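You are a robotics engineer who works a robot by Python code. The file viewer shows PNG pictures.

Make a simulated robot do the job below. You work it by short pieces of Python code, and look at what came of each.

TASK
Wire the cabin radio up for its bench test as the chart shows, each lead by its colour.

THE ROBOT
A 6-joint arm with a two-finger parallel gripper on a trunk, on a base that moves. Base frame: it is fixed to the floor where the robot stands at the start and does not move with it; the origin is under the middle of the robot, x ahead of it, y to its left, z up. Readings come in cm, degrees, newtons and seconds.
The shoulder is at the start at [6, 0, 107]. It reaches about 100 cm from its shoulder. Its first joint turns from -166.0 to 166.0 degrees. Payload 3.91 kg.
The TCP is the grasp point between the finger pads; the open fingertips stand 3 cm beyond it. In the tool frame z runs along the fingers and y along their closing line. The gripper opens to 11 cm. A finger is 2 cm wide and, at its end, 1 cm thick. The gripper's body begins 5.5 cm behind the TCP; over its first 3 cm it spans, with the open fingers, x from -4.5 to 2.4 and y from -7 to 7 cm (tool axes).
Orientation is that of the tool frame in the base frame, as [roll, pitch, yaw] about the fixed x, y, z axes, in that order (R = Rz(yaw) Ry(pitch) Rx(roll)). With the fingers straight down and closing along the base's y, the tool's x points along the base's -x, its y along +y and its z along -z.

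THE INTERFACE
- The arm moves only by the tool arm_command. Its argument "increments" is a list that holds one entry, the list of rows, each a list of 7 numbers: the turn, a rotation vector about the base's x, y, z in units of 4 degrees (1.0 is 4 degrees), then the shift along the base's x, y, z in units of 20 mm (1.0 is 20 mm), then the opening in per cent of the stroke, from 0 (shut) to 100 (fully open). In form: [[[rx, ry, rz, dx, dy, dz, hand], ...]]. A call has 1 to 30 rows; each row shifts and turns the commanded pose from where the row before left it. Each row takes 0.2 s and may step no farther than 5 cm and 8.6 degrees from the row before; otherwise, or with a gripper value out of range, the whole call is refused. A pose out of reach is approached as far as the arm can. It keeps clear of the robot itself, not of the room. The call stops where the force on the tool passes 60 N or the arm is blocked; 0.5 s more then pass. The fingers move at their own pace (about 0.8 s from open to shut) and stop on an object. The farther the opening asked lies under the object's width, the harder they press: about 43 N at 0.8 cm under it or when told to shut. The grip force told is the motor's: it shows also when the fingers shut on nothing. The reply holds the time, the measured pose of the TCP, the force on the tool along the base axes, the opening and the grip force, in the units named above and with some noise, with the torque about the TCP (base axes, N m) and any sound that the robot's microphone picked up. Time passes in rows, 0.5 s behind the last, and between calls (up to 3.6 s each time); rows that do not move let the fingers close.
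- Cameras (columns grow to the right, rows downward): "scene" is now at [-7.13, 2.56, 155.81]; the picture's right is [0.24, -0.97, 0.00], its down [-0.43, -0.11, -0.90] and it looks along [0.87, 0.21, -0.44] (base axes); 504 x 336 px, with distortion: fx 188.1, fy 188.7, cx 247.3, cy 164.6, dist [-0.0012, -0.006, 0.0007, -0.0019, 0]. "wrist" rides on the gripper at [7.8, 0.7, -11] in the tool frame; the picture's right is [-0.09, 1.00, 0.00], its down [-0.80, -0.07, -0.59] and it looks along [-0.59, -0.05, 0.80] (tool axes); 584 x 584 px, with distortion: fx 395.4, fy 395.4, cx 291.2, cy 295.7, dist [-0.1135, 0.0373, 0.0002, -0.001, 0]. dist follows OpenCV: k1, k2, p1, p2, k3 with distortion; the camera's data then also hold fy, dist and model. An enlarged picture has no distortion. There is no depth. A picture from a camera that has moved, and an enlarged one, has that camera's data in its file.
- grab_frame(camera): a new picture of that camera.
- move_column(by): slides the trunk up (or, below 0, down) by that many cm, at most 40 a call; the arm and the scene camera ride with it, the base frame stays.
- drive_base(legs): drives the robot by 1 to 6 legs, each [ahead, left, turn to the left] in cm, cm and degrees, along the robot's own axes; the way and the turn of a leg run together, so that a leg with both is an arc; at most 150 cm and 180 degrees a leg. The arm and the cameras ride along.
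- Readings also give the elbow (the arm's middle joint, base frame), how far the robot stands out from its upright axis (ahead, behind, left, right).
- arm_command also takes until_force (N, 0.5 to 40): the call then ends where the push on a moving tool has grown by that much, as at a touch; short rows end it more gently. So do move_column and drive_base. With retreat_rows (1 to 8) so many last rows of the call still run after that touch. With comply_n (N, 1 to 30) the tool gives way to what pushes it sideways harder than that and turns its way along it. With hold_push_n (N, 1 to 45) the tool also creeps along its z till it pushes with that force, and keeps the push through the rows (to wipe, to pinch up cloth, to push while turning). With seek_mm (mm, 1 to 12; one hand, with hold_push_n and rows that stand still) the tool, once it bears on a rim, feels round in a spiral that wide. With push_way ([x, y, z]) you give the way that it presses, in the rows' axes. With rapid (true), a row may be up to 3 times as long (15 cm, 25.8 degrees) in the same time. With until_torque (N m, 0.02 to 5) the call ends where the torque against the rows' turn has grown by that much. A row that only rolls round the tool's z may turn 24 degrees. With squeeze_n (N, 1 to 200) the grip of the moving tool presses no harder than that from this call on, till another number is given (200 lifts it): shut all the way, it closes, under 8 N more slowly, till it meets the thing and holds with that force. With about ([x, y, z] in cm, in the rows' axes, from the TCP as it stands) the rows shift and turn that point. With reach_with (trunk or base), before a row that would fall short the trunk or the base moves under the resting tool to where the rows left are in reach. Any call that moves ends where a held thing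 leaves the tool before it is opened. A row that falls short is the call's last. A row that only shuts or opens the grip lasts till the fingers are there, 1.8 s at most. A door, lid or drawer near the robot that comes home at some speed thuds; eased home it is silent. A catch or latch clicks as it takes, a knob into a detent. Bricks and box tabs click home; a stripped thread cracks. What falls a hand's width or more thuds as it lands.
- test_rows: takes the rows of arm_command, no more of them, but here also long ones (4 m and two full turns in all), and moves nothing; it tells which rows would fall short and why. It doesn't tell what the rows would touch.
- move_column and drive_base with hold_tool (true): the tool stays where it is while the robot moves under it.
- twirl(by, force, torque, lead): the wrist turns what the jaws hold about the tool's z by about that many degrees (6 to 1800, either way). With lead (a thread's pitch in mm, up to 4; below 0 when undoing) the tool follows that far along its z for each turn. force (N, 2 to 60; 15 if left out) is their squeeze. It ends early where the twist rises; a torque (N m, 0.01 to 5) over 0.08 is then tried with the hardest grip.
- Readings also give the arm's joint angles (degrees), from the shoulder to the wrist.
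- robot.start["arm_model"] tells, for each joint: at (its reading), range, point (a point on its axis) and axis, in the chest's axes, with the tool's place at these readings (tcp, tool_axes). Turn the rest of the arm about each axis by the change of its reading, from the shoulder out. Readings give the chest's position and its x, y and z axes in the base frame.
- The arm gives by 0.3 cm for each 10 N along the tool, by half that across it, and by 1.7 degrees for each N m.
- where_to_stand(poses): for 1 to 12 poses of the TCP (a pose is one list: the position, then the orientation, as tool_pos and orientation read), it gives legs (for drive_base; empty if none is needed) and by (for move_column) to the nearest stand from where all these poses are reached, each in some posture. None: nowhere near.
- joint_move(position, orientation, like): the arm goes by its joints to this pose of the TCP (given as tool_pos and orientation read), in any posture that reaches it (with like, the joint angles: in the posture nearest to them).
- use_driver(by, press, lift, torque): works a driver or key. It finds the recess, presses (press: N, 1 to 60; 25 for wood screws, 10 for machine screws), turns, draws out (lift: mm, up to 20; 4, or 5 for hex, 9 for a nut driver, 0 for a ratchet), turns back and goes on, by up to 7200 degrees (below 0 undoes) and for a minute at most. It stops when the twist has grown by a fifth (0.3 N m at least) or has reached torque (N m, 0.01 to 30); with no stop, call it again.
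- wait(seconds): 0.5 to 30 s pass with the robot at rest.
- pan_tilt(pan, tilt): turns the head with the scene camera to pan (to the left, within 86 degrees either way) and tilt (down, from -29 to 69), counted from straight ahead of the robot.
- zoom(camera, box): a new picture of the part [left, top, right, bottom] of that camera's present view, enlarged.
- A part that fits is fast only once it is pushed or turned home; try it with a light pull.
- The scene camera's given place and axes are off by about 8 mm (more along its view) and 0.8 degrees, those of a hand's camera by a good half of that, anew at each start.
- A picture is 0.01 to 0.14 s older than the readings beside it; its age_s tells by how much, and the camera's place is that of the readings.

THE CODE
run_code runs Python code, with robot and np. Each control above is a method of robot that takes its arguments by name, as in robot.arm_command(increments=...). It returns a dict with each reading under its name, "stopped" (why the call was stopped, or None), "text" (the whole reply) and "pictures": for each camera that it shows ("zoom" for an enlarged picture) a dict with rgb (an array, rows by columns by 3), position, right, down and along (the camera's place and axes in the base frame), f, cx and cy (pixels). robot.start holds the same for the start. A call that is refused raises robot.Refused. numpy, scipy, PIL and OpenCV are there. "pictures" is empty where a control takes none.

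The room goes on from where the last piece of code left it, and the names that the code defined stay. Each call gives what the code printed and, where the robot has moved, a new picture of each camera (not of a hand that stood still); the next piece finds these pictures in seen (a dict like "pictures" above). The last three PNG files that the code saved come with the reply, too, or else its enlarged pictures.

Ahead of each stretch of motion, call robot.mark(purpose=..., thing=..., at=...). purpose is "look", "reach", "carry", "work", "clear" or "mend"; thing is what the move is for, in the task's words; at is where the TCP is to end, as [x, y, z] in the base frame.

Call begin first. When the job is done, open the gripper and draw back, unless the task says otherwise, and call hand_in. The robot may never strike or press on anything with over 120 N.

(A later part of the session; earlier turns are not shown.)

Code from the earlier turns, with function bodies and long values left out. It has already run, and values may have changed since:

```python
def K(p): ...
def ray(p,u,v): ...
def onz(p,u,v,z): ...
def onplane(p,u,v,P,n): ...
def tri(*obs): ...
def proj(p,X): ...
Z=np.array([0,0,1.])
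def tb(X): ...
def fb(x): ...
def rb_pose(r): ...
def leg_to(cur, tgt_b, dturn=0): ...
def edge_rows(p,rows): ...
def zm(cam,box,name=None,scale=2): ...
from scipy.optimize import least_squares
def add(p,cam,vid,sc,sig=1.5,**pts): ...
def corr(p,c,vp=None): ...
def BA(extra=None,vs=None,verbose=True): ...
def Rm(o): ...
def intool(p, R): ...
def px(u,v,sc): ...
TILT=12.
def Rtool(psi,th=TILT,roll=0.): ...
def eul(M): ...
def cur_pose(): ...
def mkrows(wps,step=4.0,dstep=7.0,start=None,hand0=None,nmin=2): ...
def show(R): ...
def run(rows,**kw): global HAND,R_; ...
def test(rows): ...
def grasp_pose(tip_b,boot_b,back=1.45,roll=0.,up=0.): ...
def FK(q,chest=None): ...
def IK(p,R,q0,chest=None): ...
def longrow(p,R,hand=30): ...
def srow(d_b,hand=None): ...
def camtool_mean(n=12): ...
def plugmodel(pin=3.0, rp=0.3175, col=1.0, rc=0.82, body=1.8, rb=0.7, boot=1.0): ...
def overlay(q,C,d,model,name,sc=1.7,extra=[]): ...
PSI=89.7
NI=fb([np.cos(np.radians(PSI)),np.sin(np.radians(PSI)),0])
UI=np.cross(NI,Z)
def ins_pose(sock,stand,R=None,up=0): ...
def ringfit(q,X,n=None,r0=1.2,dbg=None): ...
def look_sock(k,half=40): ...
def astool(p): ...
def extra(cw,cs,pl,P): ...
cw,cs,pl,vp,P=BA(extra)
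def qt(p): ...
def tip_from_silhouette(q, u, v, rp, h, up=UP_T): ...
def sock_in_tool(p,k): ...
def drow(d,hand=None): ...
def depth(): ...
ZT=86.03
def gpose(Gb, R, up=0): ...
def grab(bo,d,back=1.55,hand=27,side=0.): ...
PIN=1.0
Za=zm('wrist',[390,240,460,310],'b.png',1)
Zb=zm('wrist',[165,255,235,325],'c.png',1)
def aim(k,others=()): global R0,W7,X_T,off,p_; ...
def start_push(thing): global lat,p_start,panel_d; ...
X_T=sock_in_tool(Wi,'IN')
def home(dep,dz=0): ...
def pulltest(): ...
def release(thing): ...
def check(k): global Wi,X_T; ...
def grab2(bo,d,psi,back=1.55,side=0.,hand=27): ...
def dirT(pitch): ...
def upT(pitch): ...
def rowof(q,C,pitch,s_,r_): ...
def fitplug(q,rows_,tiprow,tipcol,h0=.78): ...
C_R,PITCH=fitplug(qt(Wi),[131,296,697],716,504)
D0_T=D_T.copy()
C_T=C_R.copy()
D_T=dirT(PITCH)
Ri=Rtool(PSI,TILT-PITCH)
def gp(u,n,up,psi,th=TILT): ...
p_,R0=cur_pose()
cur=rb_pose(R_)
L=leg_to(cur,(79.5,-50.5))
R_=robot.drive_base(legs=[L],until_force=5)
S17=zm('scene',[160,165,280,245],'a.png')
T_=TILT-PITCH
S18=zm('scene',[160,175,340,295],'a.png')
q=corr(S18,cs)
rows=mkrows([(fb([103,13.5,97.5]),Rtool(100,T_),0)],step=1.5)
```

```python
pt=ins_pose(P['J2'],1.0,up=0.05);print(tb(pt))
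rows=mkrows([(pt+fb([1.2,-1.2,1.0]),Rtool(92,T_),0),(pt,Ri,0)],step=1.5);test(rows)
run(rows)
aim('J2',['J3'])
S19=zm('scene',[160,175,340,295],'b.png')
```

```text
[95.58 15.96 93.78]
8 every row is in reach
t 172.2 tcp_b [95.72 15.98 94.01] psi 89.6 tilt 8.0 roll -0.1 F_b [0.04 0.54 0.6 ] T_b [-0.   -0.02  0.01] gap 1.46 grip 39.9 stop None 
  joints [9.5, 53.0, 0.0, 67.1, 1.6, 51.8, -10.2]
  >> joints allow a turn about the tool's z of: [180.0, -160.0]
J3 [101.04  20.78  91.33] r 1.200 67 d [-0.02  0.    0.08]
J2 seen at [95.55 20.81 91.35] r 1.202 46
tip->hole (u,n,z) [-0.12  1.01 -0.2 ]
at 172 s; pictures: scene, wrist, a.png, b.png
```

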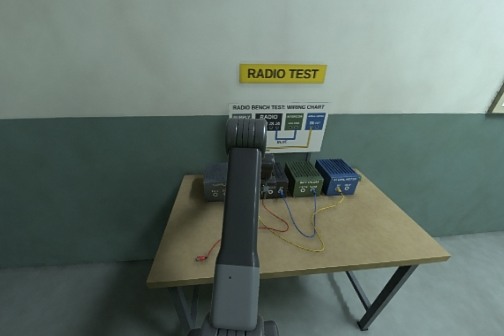

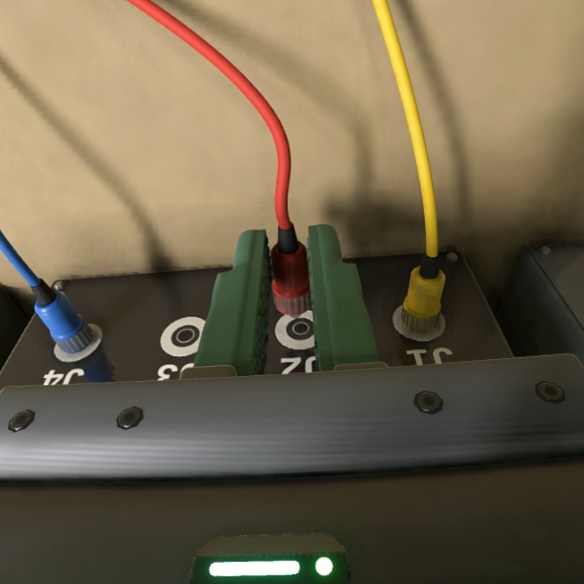

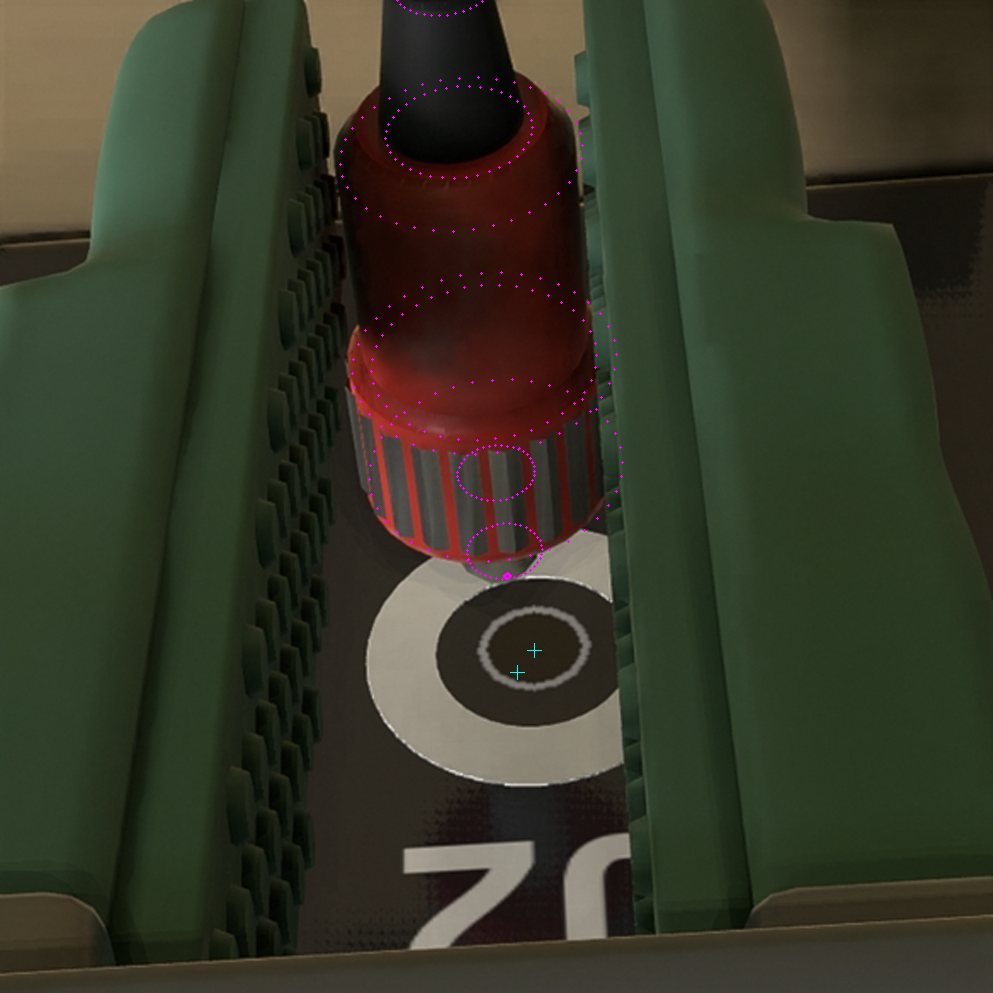

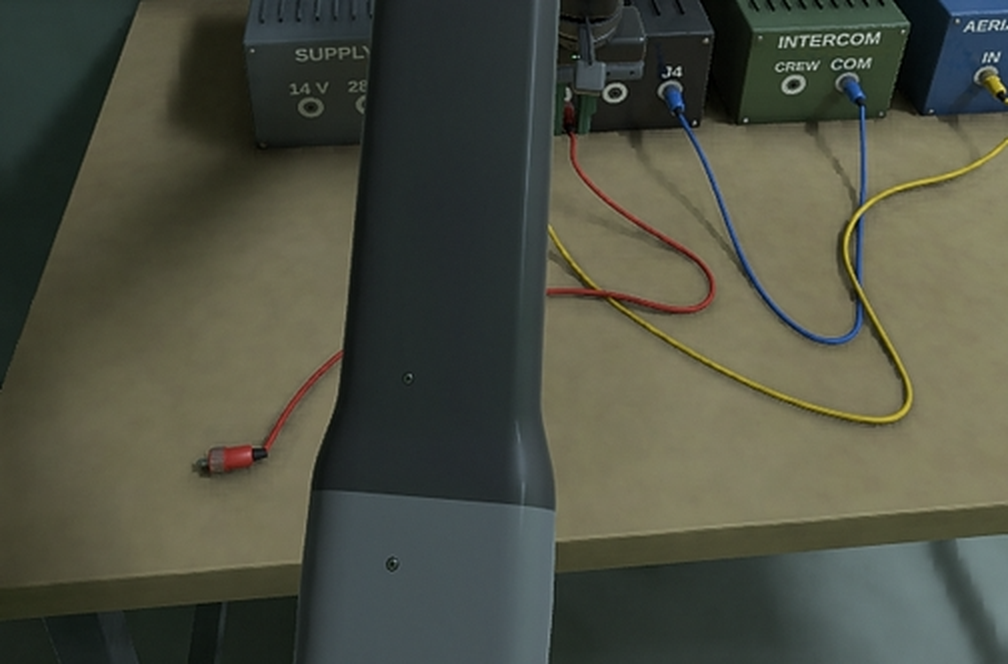

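```python
C_T[1]-=.05;off=R0@(X_T-(C_T+PIN*D_T));print(off@UI,off[2])
start_push('red lead, push plug into RADIO J2')
o2=check('J2')
if -o2[1]>.24 and abs(o2[0])<.15 and abs(o2[2])<.2:
    home(max(-o2[1],.4),o2[2]*.3)
    Wi=zm('wrist',[220,230,370,380],'b.png',1.5)
```

```text
-0.17120265856511802 -0.19666527009158544
t 175.4 tcp_b [95.54 17.6  93.76] psi 89.5 tilt 7.8 roll -0.1 F_b [ 2.5  0.7 -1.3] T_b [-0.03 -0.06 -0.08] gap 1.46 grip 40.3 stop stopped in row 13: the force on the tool changed by as much as was asked; the commanded pose now lies on the row's line, as far along as the tool got 
  joints [9.0, 54.8, 0.0, 63.7, 1.3, 53.6, -9.4]
  >> joints allow a turn about the tool's z of: [180.0, -160.0]
  >> stopped in row 13: the force on the tool changed by as much as was asked; the commanded pose now lies on the row's line, as far along as the tool got
depth 0.601029084428155
J2 seen at [95.52 20.92 91.44] r 1.191 34
tip->hole [-0.01 -0.55  0.02]
t 177.5 tcp_b [95.53 18.16 93.77] psi 89.8 tilt 7.4 roll -0.2 F_b [  2.03 -13.43   1.4 ] T_b [-0.24 -0.06 -0.07] gap 1.46 grip 40.1 stop None 
  joints [8.9, 55.8, 0.0, 61.9, 1.2, 55.0, -9.6]
  >> joints allow a turn about the tool's z of: [180.0, -160.0]
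  >> heard: snap
depth 1.1671109283985464
at 177 s; pictures: scene, wrist, a.png, b.png
```

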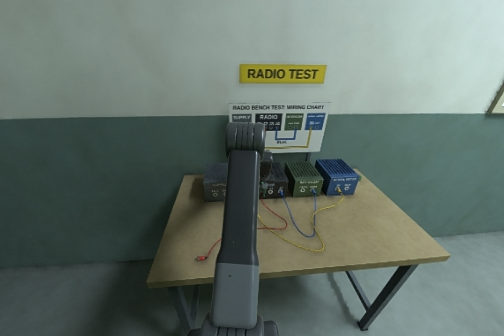

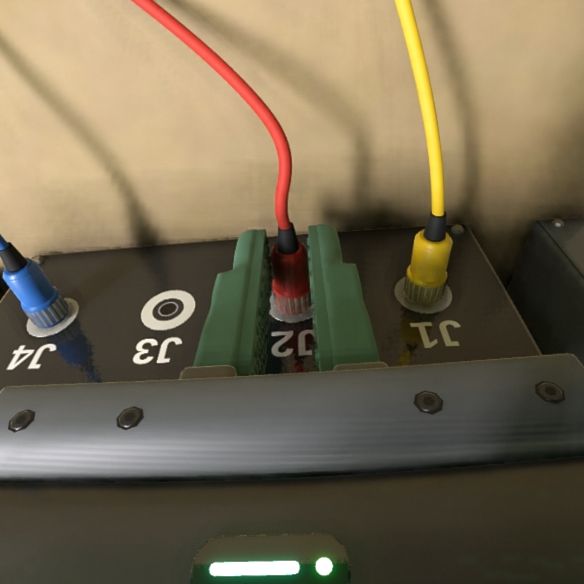

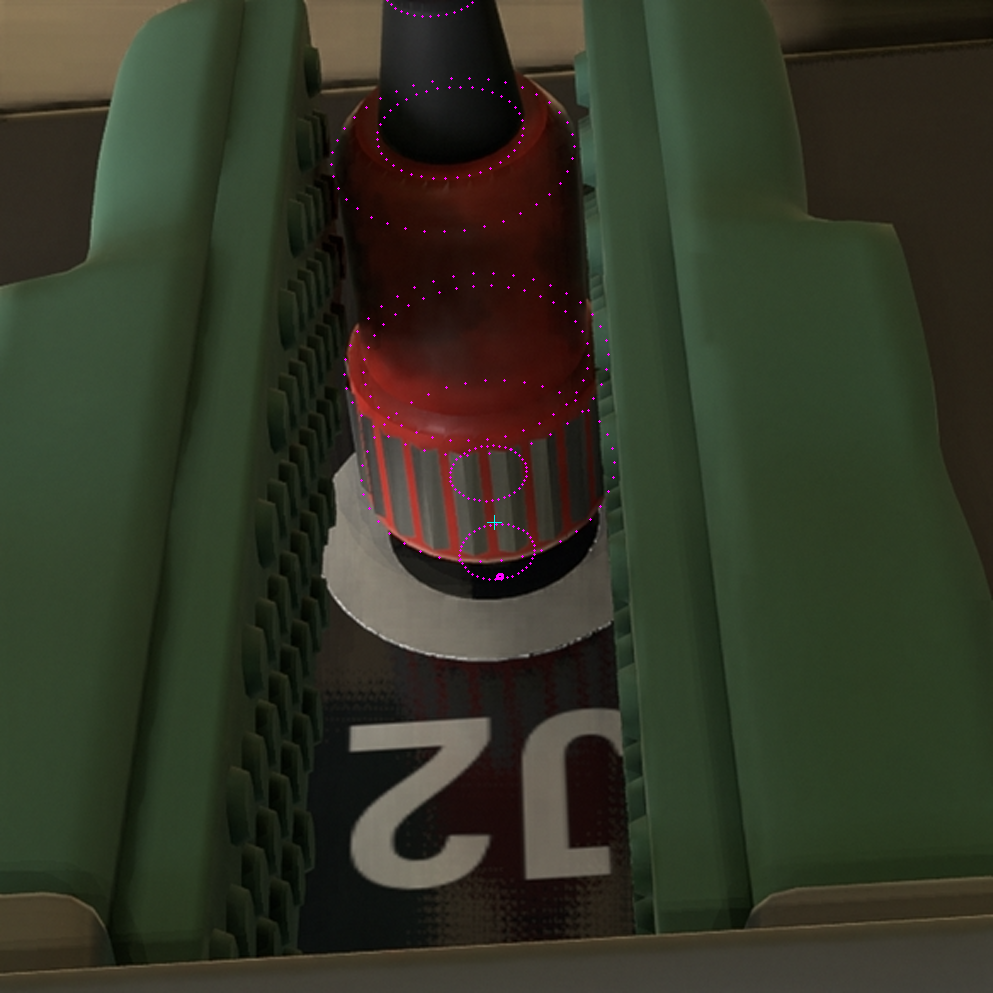

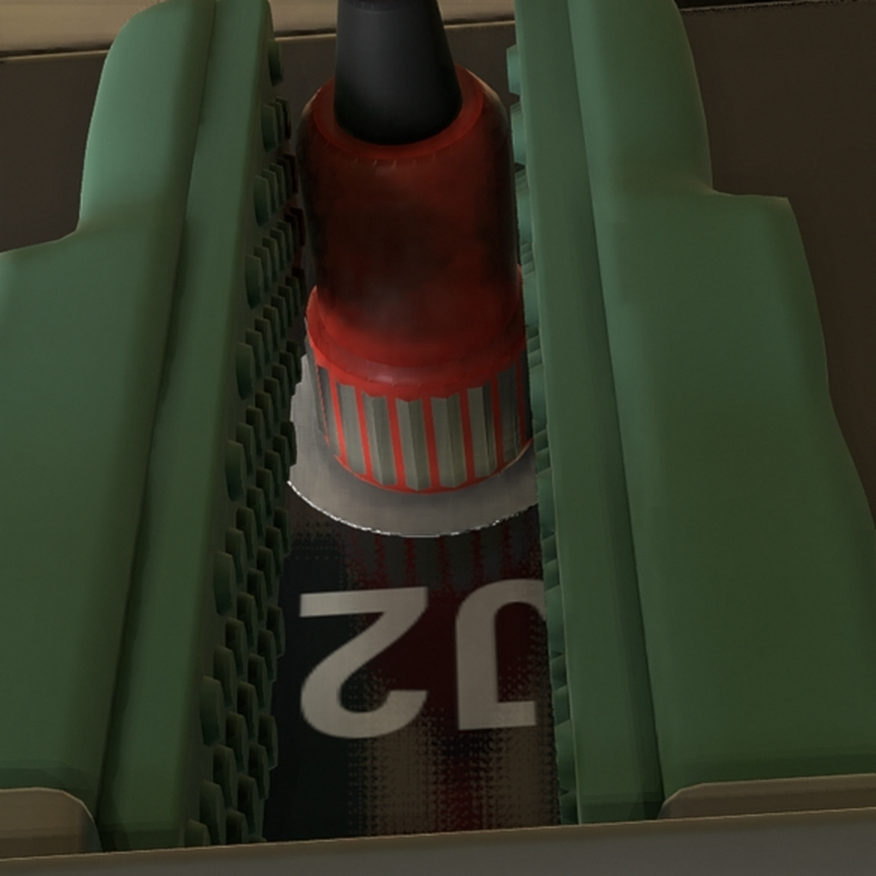

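```python
print(pulltest())
Zj4=zm('wrist',[0,245,100,345],'a.png',1.5);Zj1=zm('wrist',[378,212,488,322],'b.png',1.5)
S20=zm('scene',[180,225,240,275],'c.png')
```

```text
t 178.3 tcp_b [95.52 18.13 93.72] psi 89.7 tilt 8.4 roll -0.3 F_b [ 4.34  4.45 -1.3 ] T_b [ 0.07 -0.08 -0.11] gap 1.46 grip 39.9 stop None 
  joints [8.9, 55.1, 0.0, 63.3, 1.2, 53.2, -9.5]
  >> mean force: [5.49, 2.01, -1.34]
  >> joints allow a turn about the tool's z of: [180.0, -160.0]
4.450085169149309
at 178 s; pictures: scene, wrist, a.png, b.png, c.png
```

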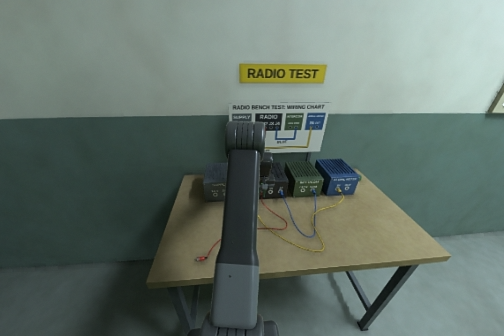

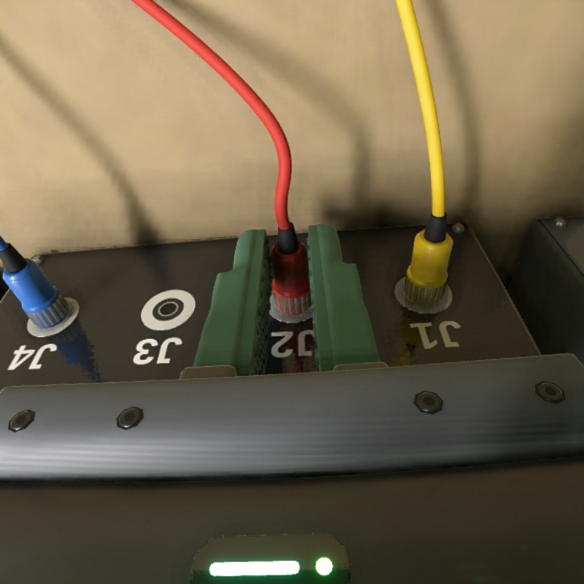

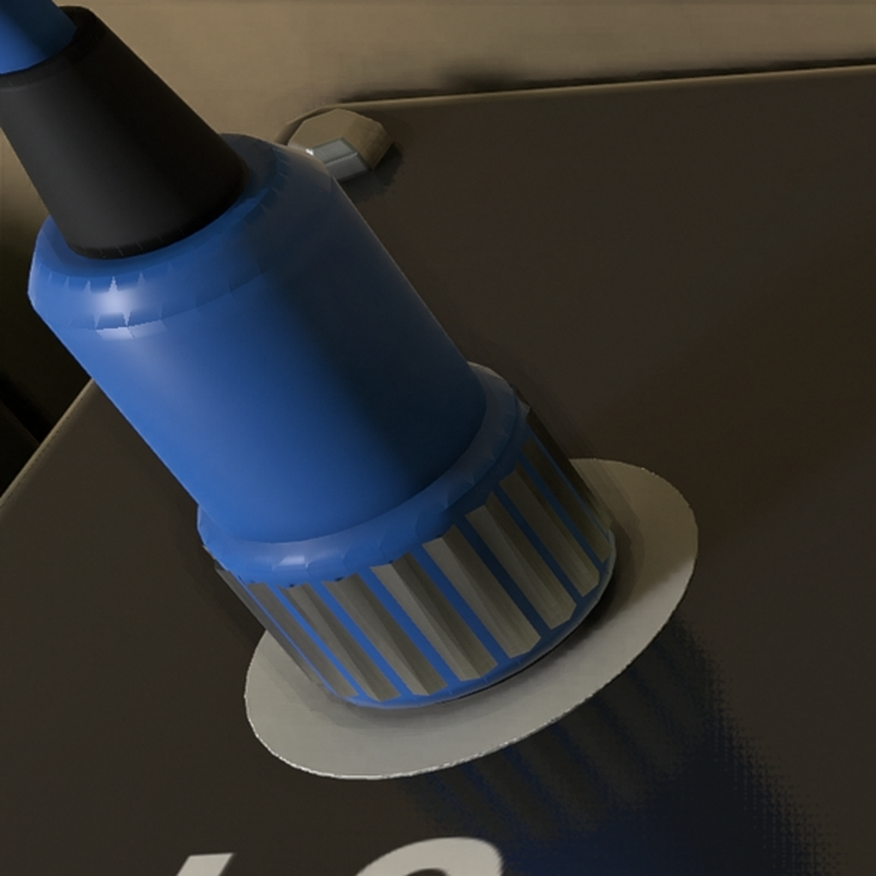

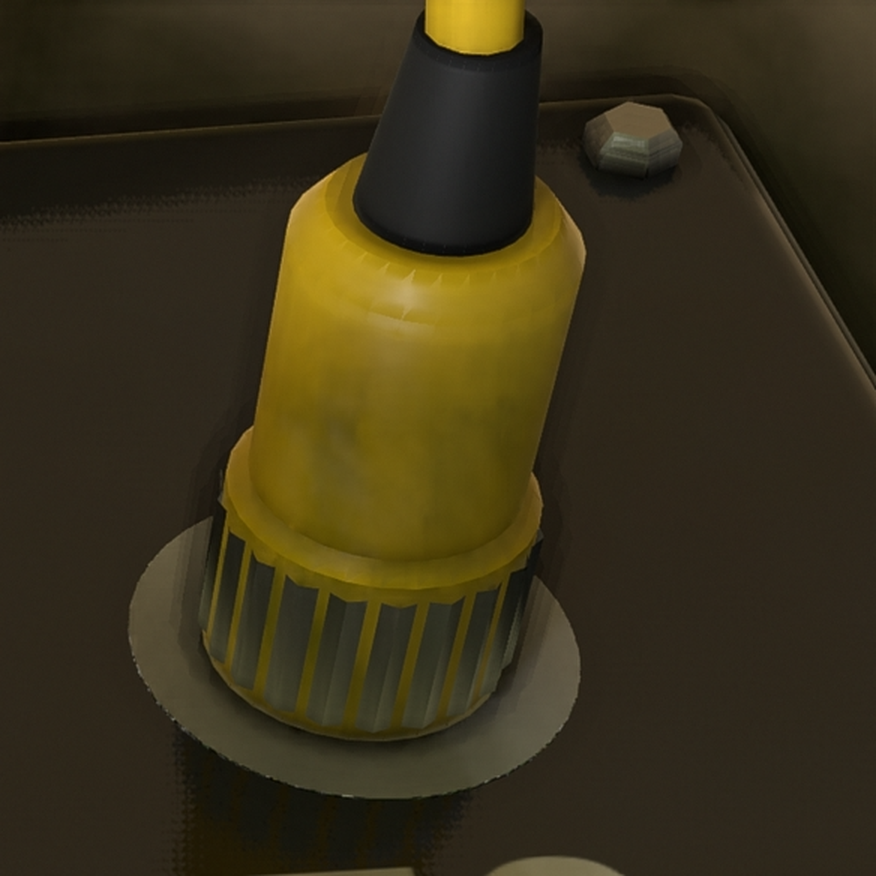

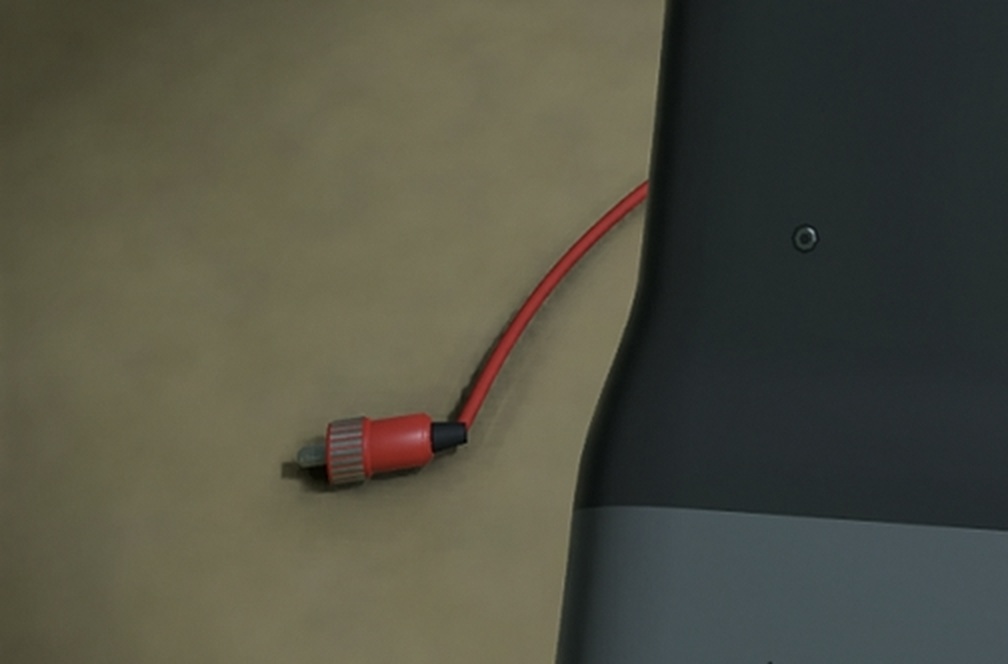

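```python
q=corr(S20,cs);h=ZT+.8
bo=tb(onz(q,*px(466,432,2),h));tp=tb(onz(q,*px(297,457,2),h));d=(tp-bo)/np.linalg.norm(tp-bo);psi=np.degrees(np.arctan2(d[1],d[0]))%360;print(bo,tp,psi)
release('red lead, plug in RADIO J2')
R5=Rtool(psi);pg=gpose(bo+d*1.55,R5);pre=pg+[0,0,4.5]-fb(d)*.8
p_,R0=cur_pose()
print(IK(pg,R5,[-20,40,0,100,0,40,-70]))
rows=mkrows([(p_+fb([0,-1.2,3.8]),Ri,28),(fb([86,5,100]),Rtool(125,10),28),(pre+fb([2.5,2,2]),Rtool(psi-8),28),(pre,R5,28)],step=3.8);test(rows)
robot.mark(purpose='reach',thing='red lead, second plug',at=list(map(float,pg)))
run(rows)
Wi=zm('wrist',[200,150,400,350],'a.png',1.7)
```

```text
[ 69.76 -11.49  86.83] [ 64.95 -11.85  86.83] 184.31284477965087
t 179.4 tcp_b [95.47 17.99 93.55] psi 89.7 tilt 8.4 roll -0.3 F_b [-0.03 -0.22 -0.3 ] T_b [-0.03 -0.04 -0.01] gap 3.05 grip 0.1 stop None 
  joints [9.0, 55.2, 0.0, 63.1, 1.2, 53.4, -9.6]
  >> joints allow a turn about the tool's z of: [180.0, -160.0]
(array([-20.87,  37.36,   0.  , 112.43,  24.14,  28.9 , -94.74]), np.float64(4.5531986527520847e-14))
17 every row is in reach
t 183.7 tcp_b [ 69.75 -11.4   93.53] psi 184.6 tilt 11.6 roll 0.2 F_b [-0.63  0.64  0.2 ] T_b [ 0.02 -0.02  0.01] gap 3.05 grip 0.0 stop None 
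  joints [-19.1, 30.4, 0.0, 112.1, 19.5, 36.3, -91.4]
  >> joints allow a turn about the tool's z of: [260.0, -80.0]
at 184 s; pictures: scene, wrist, a.png
```

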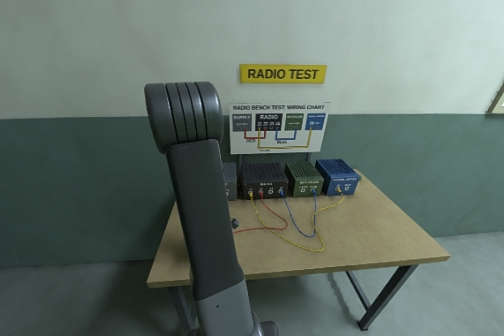

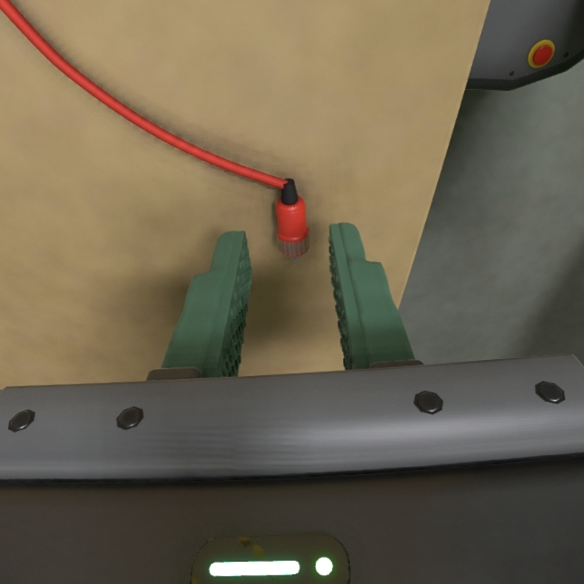

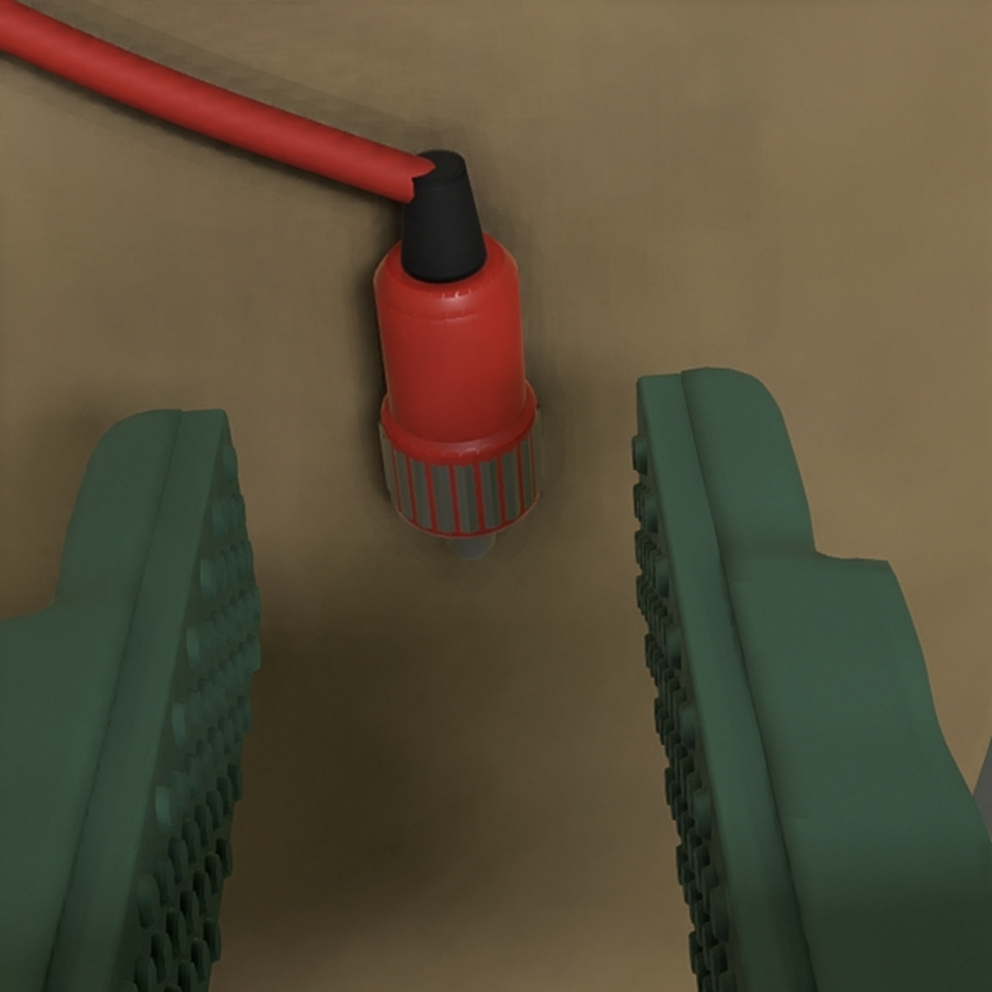

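```python
q=corr(Wi,cw);h=ZT+.82
bo=tb(onz(q,*px(437,166,1.7),h));sp=tb(onz(q,*px(470,537,1.7),h));d=(sp-bo)/np.linalg.norm(sp-bo);print(bo,sp,np.linalg.norm(sp-bo),np.degrees(np.arctan2(d[1],d[0]))%360)
grab(bo,d,back=1.6)
Wi=zm('wrist',[220,210,370,360],'a.png',1.7)
```

```text
[ 69.91 -11.71  86.85] [ 65.31 -12.05  86.85] 4.612262256581319 184.17351163062574
t 185.2 tcp_b [ 68.77 -11.89  89.72] psi 184.2 tilt 12.3 roll 0.2 F_b [-0.04 -0.54 -0.2 ] T_b [-0.05 -0.02  0.01] gap 3.05 grip 0.1 stop None 
  joints [-20.3, 36.2, 0.0, 112.7, 24.0, 30.0, -94.7]
  >> joints allow a turn about the tool's z of: [260.0, -70.0]
t 187.8 tcp_b [ 68.77 -11.91  89.14] psi 184.2 tilt 12.2 roll 0.1 F_b [-1.13  1.21  1.  ] T_b [ 0.08 -0.01 -0.01] gap 3.05 grip 0.1 stop stopped in row 11: the force on the tool changed by as much as was asked; the commanded pose now lies on the row's line, as far along as the tool got 
  joints [-20.5, 37.3, 0.0, 112.7, 24.8, 28.9, -95.5]
  >> joints allow a turn about the tool's z of: [260.0, -70.0]
  >> stopped in row 11: the force on the tool changed by as much as was asked; the commanded pose now lies on the row's line, as far along as the tool got
lowest corner [ 69.11 -11.89  86.  ]
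t 188.8 tcp_b [ 68.78 -11.79  89.15] psi 184.2 tilt 12.2 roll 0.1 F_b [0.11 1.61 1.4 ] T_b [0.03 0.02 0.04] gap 1.45 grip 43.0 stop None 
  joints [-20.3, 37.3, 0.0, 112.6, 24.7, 29.0, -95.7]
  >> mean force: [-0.25, 0.52, 1.5]
  >> joints allow a turn about the tool's z of: [260.0, -70.0]
at 189 s; pictures: scene, wrist, a.png
```

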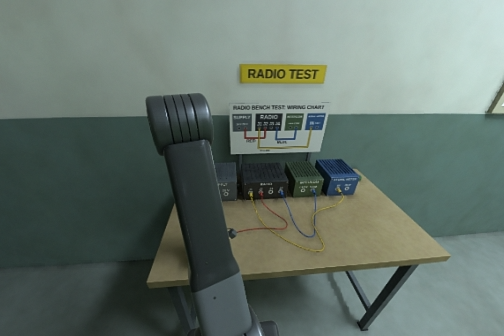

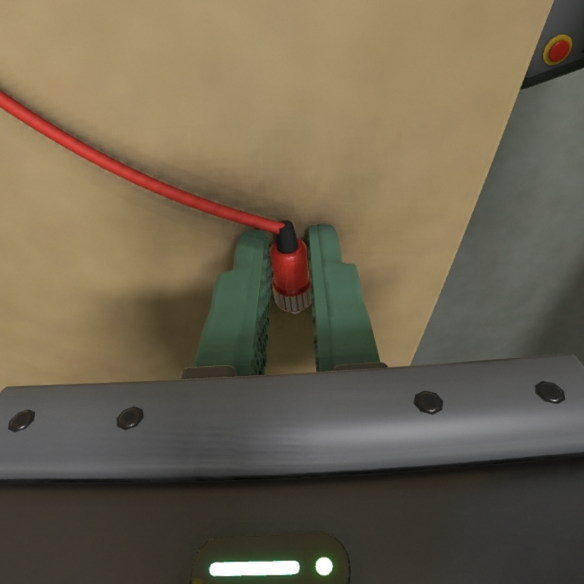

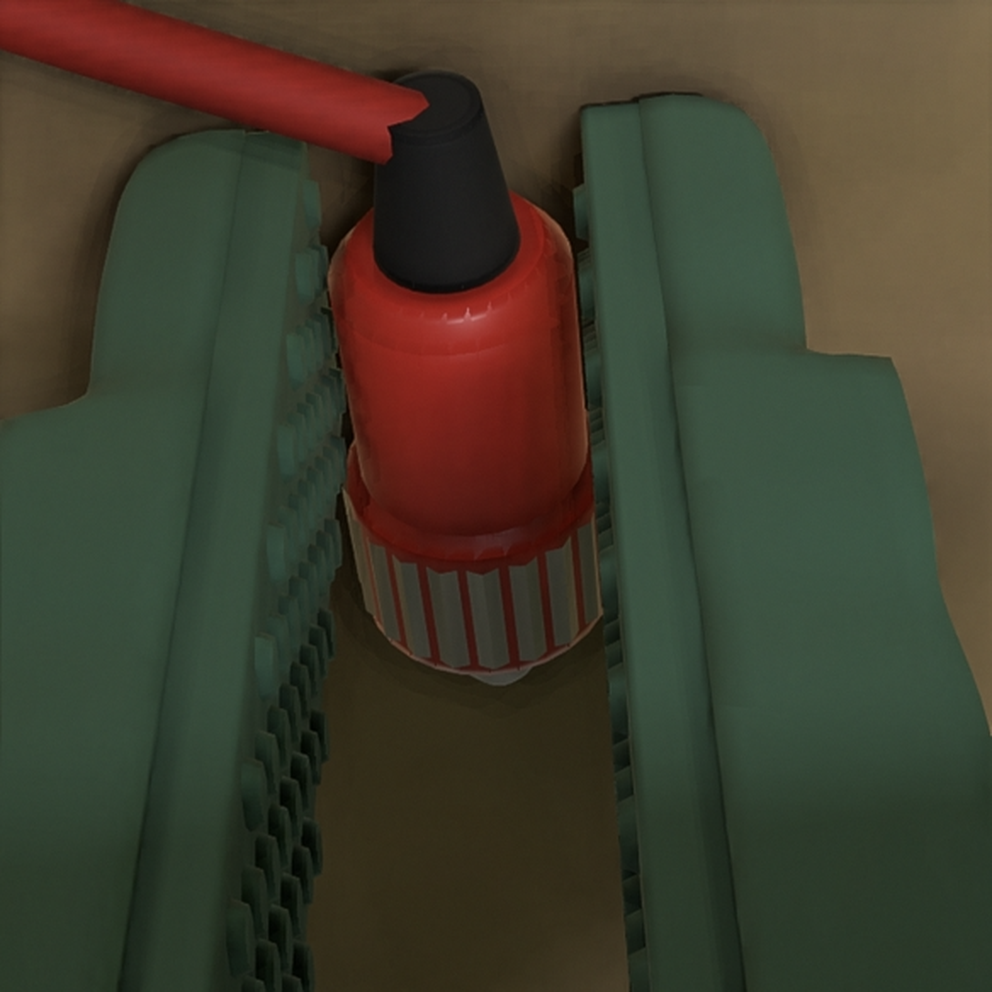

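```python
D_T=D0_T.copy()
C_R,PITCH=fitplug(qt(Wi),[129,293,674],686,499,h0=.8);print(C_R,PITCH)
C_T=C_R.copy();D_T=dirT(PITCH);T_=TILT-PITCH;Ri=Rtool(PSI,T_)
pt=ins_pose(P['V28'],1.0,up=0.0);print(tb(pt))
rows=mkrows([gp(67.3,-10,3.0,182),gp(66,-2,6.5,163),gp(68.5,6.5,7,128),gp(74.5,12,5.6,98,T_),(pt,Ri,0)],step=2.6,dstep=6.5);test(rows)
robot.mark(purpose='carry',thing='red lead, second plug to SUPPLY 28 V',at=list(map(float,ins_pose(P['V28'],-PIN))))
run(rows)
aim('V28',[])
```

```text
axial,h,pitch [ 3.15  0.8  -0.7 ] [ 0.48 -0.47 -0.31 -0.56  0.1 ]
[-2.25  0.03  2.87] -0.7006573920278032
[77.09 16.11 93.57]
19 every row is in reach
t 193.1 tcp_b [77.06 16.13 93.45] psi 89.5 tilt 12.7 roll -0.0 F_b [ 0.38 -0.19 -0.4 ] T_b [ 0.03 -0.    0.  ] gap 1.45 grip 43.1 stop None 
  joints [-8.9, 50.0, 0.0, 76.2, -3.2, 41.2, 11.4]
  >> joints allow a turn about the tool's z of: [160.0, -180.0]
V28 seen at [76.99 20.93 91.13] r 1.201 49
tip->hole (u,n,z) [-0.1   1.08  0.07]
at 193 s; pictures: scene, wrist, a.png
```

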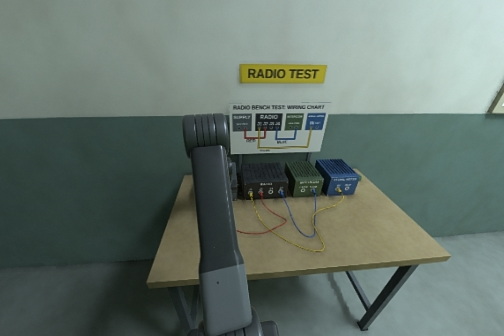

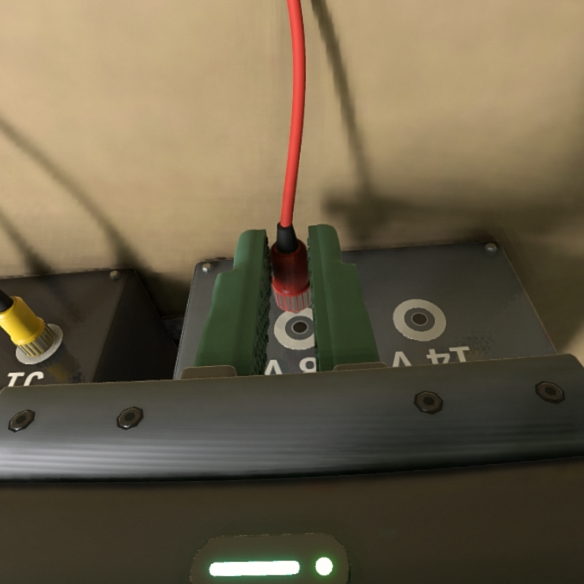

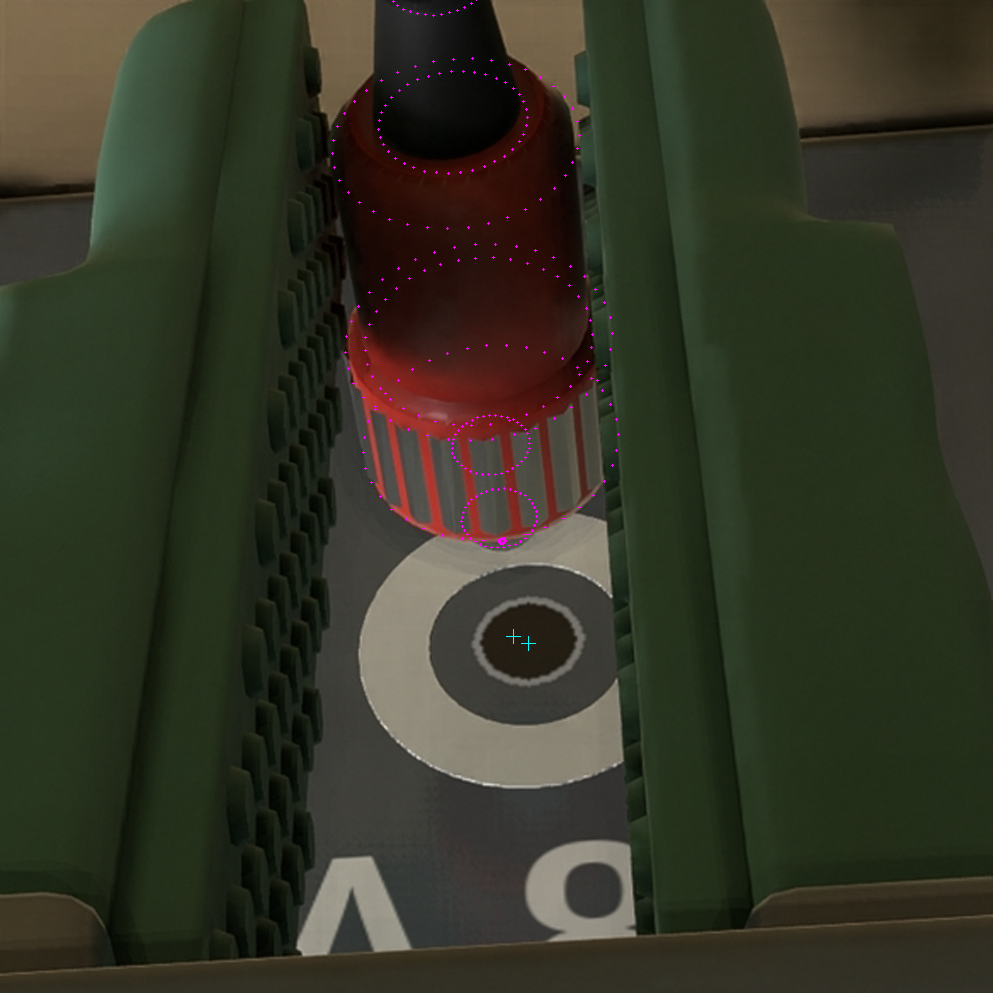

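```python
start_push('red lead, push plug into SUPPLY 28 V')
o2=check('V28')
if -o2[1]>.24 and abs(o2[0])<.15 and abs(o2[2])<.2:
    home(max(-o2[1],.4),o2[2]*.3)
    Wi=zm('wrist',[220,230,370,380],'b.png',1.5)
```

```text
t 196.2 tcp_b [76.97 17.58 93.47] psi 89.3 tilt 12.2 roll -0.1 F_b [ 1.55 -0.24 -0.4 ] T_b [-0.04 -0.02 -0.03] gap 1.45 grip 43.2 stop stopped in row 13: the force on the tool changed by as much as was asked; the commanded pose now lies on the row's line, as far along as the tool got 
  joints [-8.8, 51.5, 0.0, 72.5, -3.1, 44.0, 11.3]
  >> joints allow a turn about the tool's z of: [160.0, -180.0]
  >> stopped in row 13: the force on the tool changed by as much as was asked; the commanded pose now lies on the row's line, as far along as the tool got
depth 0.3760157746374595
V28 seen at [77.02 21.11 91.11] r 1.185 34
tip->hole [ 0.03 -0.25 -0.17]
t 198.5 tcp_b [77.11 18.18 93.68] psi 89.4 tilt 12.2 roll -0.2 F_b [ -0.37 -12.52   3.4 ] T_b [-0.12 -0.01  0.01] gap 1.45 grip 43.3 stop None 
  joints [-8.7, 52.3, 0.0, 70.9, -3.1, 44.8, 11.1]
  >> joints allow a turn about the tool's z of: [160.0, -180.0]
  >> heard: snap
depth 0.9794481358694367
at 199 s; pictures: scene, wrist, a.png, b.png
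```

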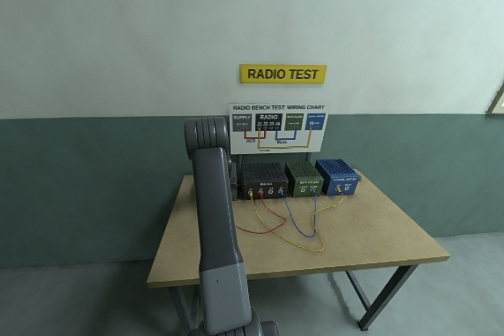

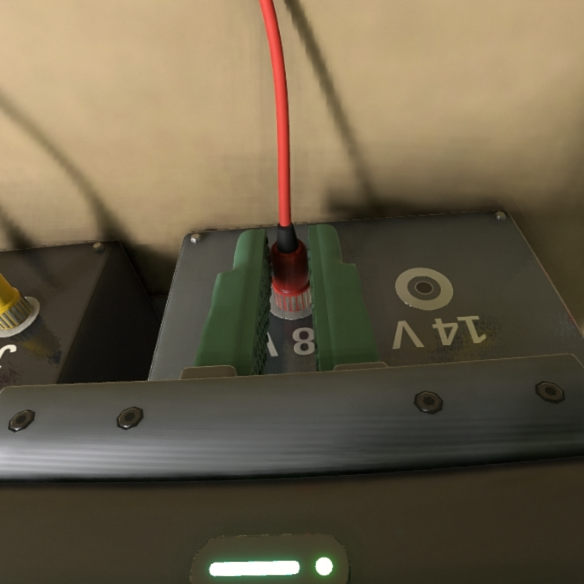

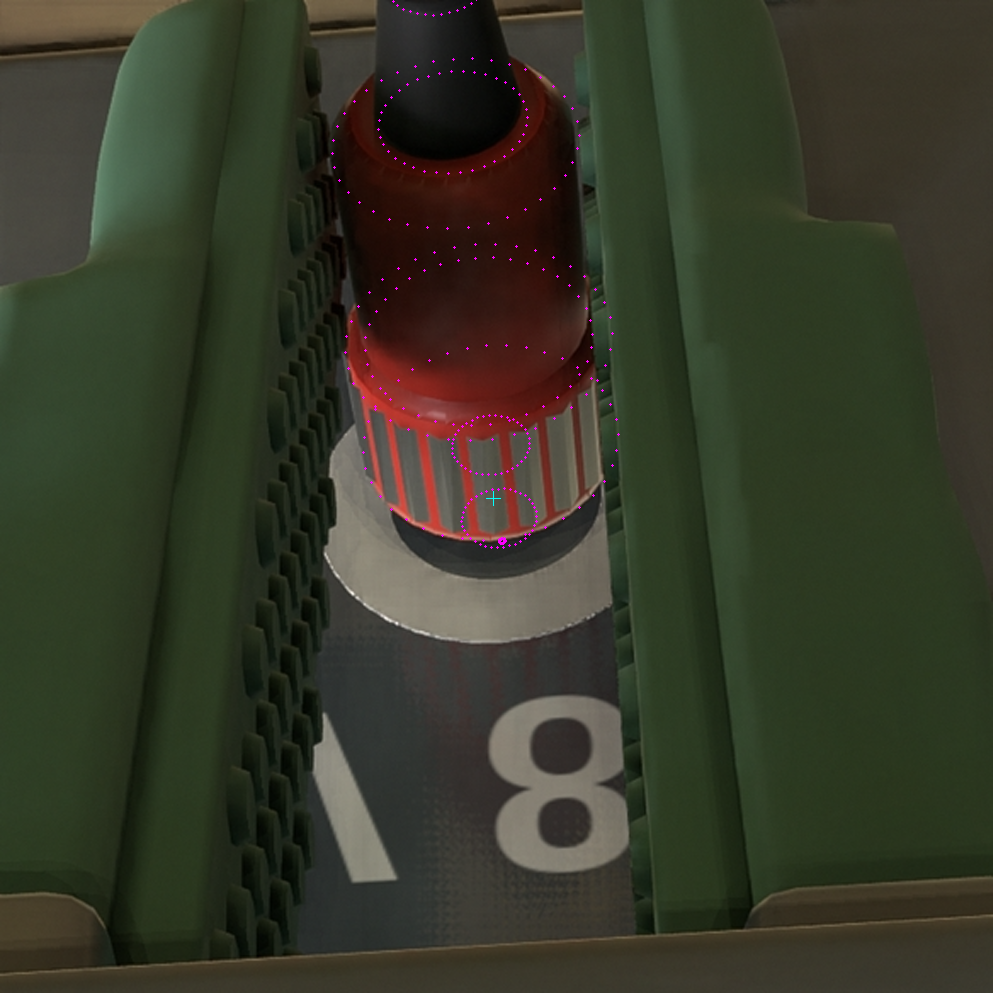

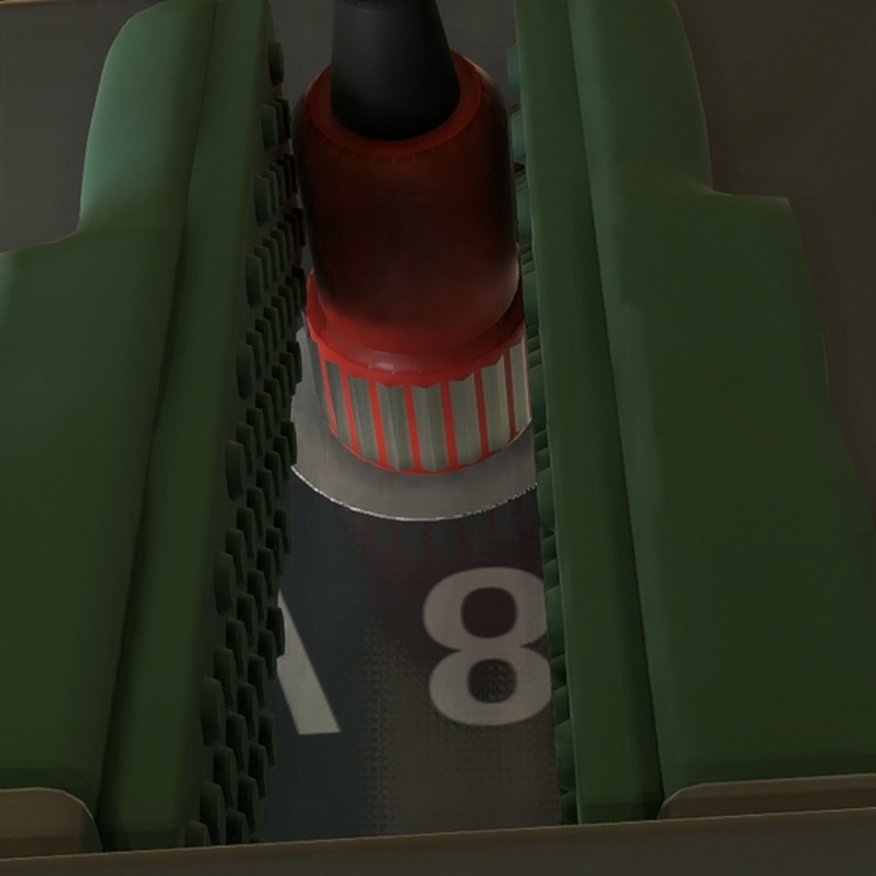

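```python
print(pulltest())
def gapfit(views,k):
    data=[]
    for p,sc,pts in views:
        q=corr(p,cw);X,r_,uv,n=ringfit(q,P[k]);data.append((q,X,r_/1.2,[px(*a_,sc) for a_ in pts]))
    def f(x):
        e=[]
        for q,X,s_,pts in data:
            C=X+s_*(-NI*x[0]+UI*x[1]+Z*x[2])
            e+=[(np.linalg.norm(onplane(q,u,v,C,NI)-C)/s_-.78)/.01 for u,v in pts]
        return e+[x[1]/.05,x[2]/.05]
    so=least_squares(f,[.1,0,0]);print(k,'gap,du,dz',so.x,'rms',np.std(so.fun).round(2))
gapfit([(Zj4,1.5,[(350,705),(400,709),(450,701),(500,681),(550,650),(590,612),(614,560)]),(Za,1,[(188,385),(215,412),(265,426),(305,421),(340,398)])],'J4')
gapfit([(Zj1,1.5,[(207,645),(250,705),(310,733),(370,741),(430,733),(485,700)])],'J1')
gapfit([(Zb,1,[(245,426),(280,437),(320,432),(360,410),(383,380)])],'COM')
```

```text
t 199.4 tcp_b [77.1  18.16 93.64] psi 89.1 tilt 12.8 roll -0.3 F_b [3.58 0.95 1.5 ] T_b [ 0.04 -0.08 -0.1 ] gap 1.45 grip 43.2 stop None 
  joints [-8.9, 51.9, 0.0, 71.9, -3.6, 43.6, 11.8]
  >> mean force: [3.21, -0.37, 2.0]
  >> joints allow a turn about the tool's z of: [160.0, -180.0]
0.9469006050833985
J4 gap,du,dz [ 0.06  0.01 -0.01] rms 0.81
J1 gap,du,dz [-0.    0.    0.01] rms 0.49
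COM gap,du,dz [-0.02  0.01  0.02] rms 0.92
at 199 s; pictures: scene, wrist
```

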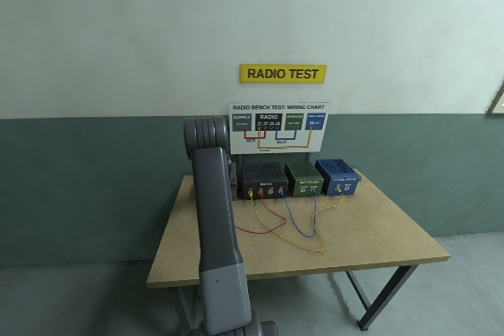

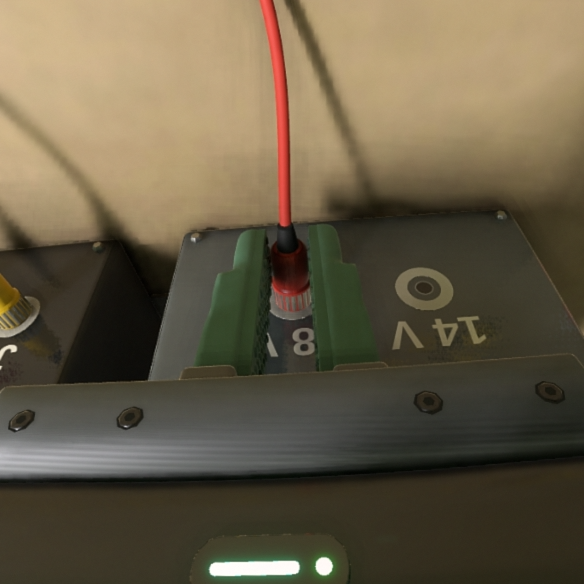

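```python
run([drow(-NI*.14+UI*.05)]+[drow([0,0,0])]*2)
Wi=zm('wrist',[220,230,370,380],'b.png',1.0)
if tb(R_['contact_force'])[1]>1.5:
    release('red lead, plug in SUPPLY 28 V')
    p_,R0=cur_pose();end=fb([50,-4,116])
    rows=mkrows([(p_+fb([0,-1.2,3.8]),Ri,30),(fb([69,9,104]),Rtool(94,10),65),(end,Rtool(100,8),100)],step=4.0);test(rows)
    robot.mark(purpose='clear',thing='cabin radio and leads',at=list(map(float,end)))
    run(rows)
    Sf=zm('scene',[195,95,375,260],'a.png');Sf2=zm('scene',[200,165,290,225],'b.png');Sf3=zm('scene',[275,160,365,220],'c.png')
```

```text
t 200.1 tcp_b [77.1  18.15 93.63] psi 89.2 tilt 13.0 roll -0.4 F_b [2.64 5.16 1.3 ] T_b [ 0.09 -0.05 -0.1 ] gap 1.45 grip 42.7 stop None 
  joints [-8.8, 51.8, 0.0, 72.2, -3.7, 43.2, 11.7]
  >> mean force: [3.46, 3.52, 0.96]
  >> joints allow a turn about the tool's z of: [160.0, -180.0]
t 201.0 tcp_b [77.06 17.93 93.4 ] psi 89.3 tilt 12.4 roll -0.4 F_b [-0.35 -0.22 -0.1 ] T_b [-0.02 -0.01 -0.03] gap 3.05 grip 0.0 stop None 
  joints [-8.7, 52.0, 0.0, 71.9, -3.4, 43.8, 11.4]
  >> joints allow a turn about the tool's z of: [160.0, -180.0]
13 every row is in reach
t 204.7 tcp_b [ 49.92  -4.02 116.18] psi 99.9 tilt 8.3 roll 0.2 F_b [ 0.18 -0.57  0.9 ] T_b [ 0.02 -0.    0.  ] gap 10.75 grip 0.0 stop None 
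  joints [-44.8, 23.8, 0.0, 78.2, -4.8, 71.1, 36.0]
  >> joints allow a turn about the tool's z of: [130.0, -200.0]
at 205 s; pictures: scene, wrist, a.png, b.png, c.png
```

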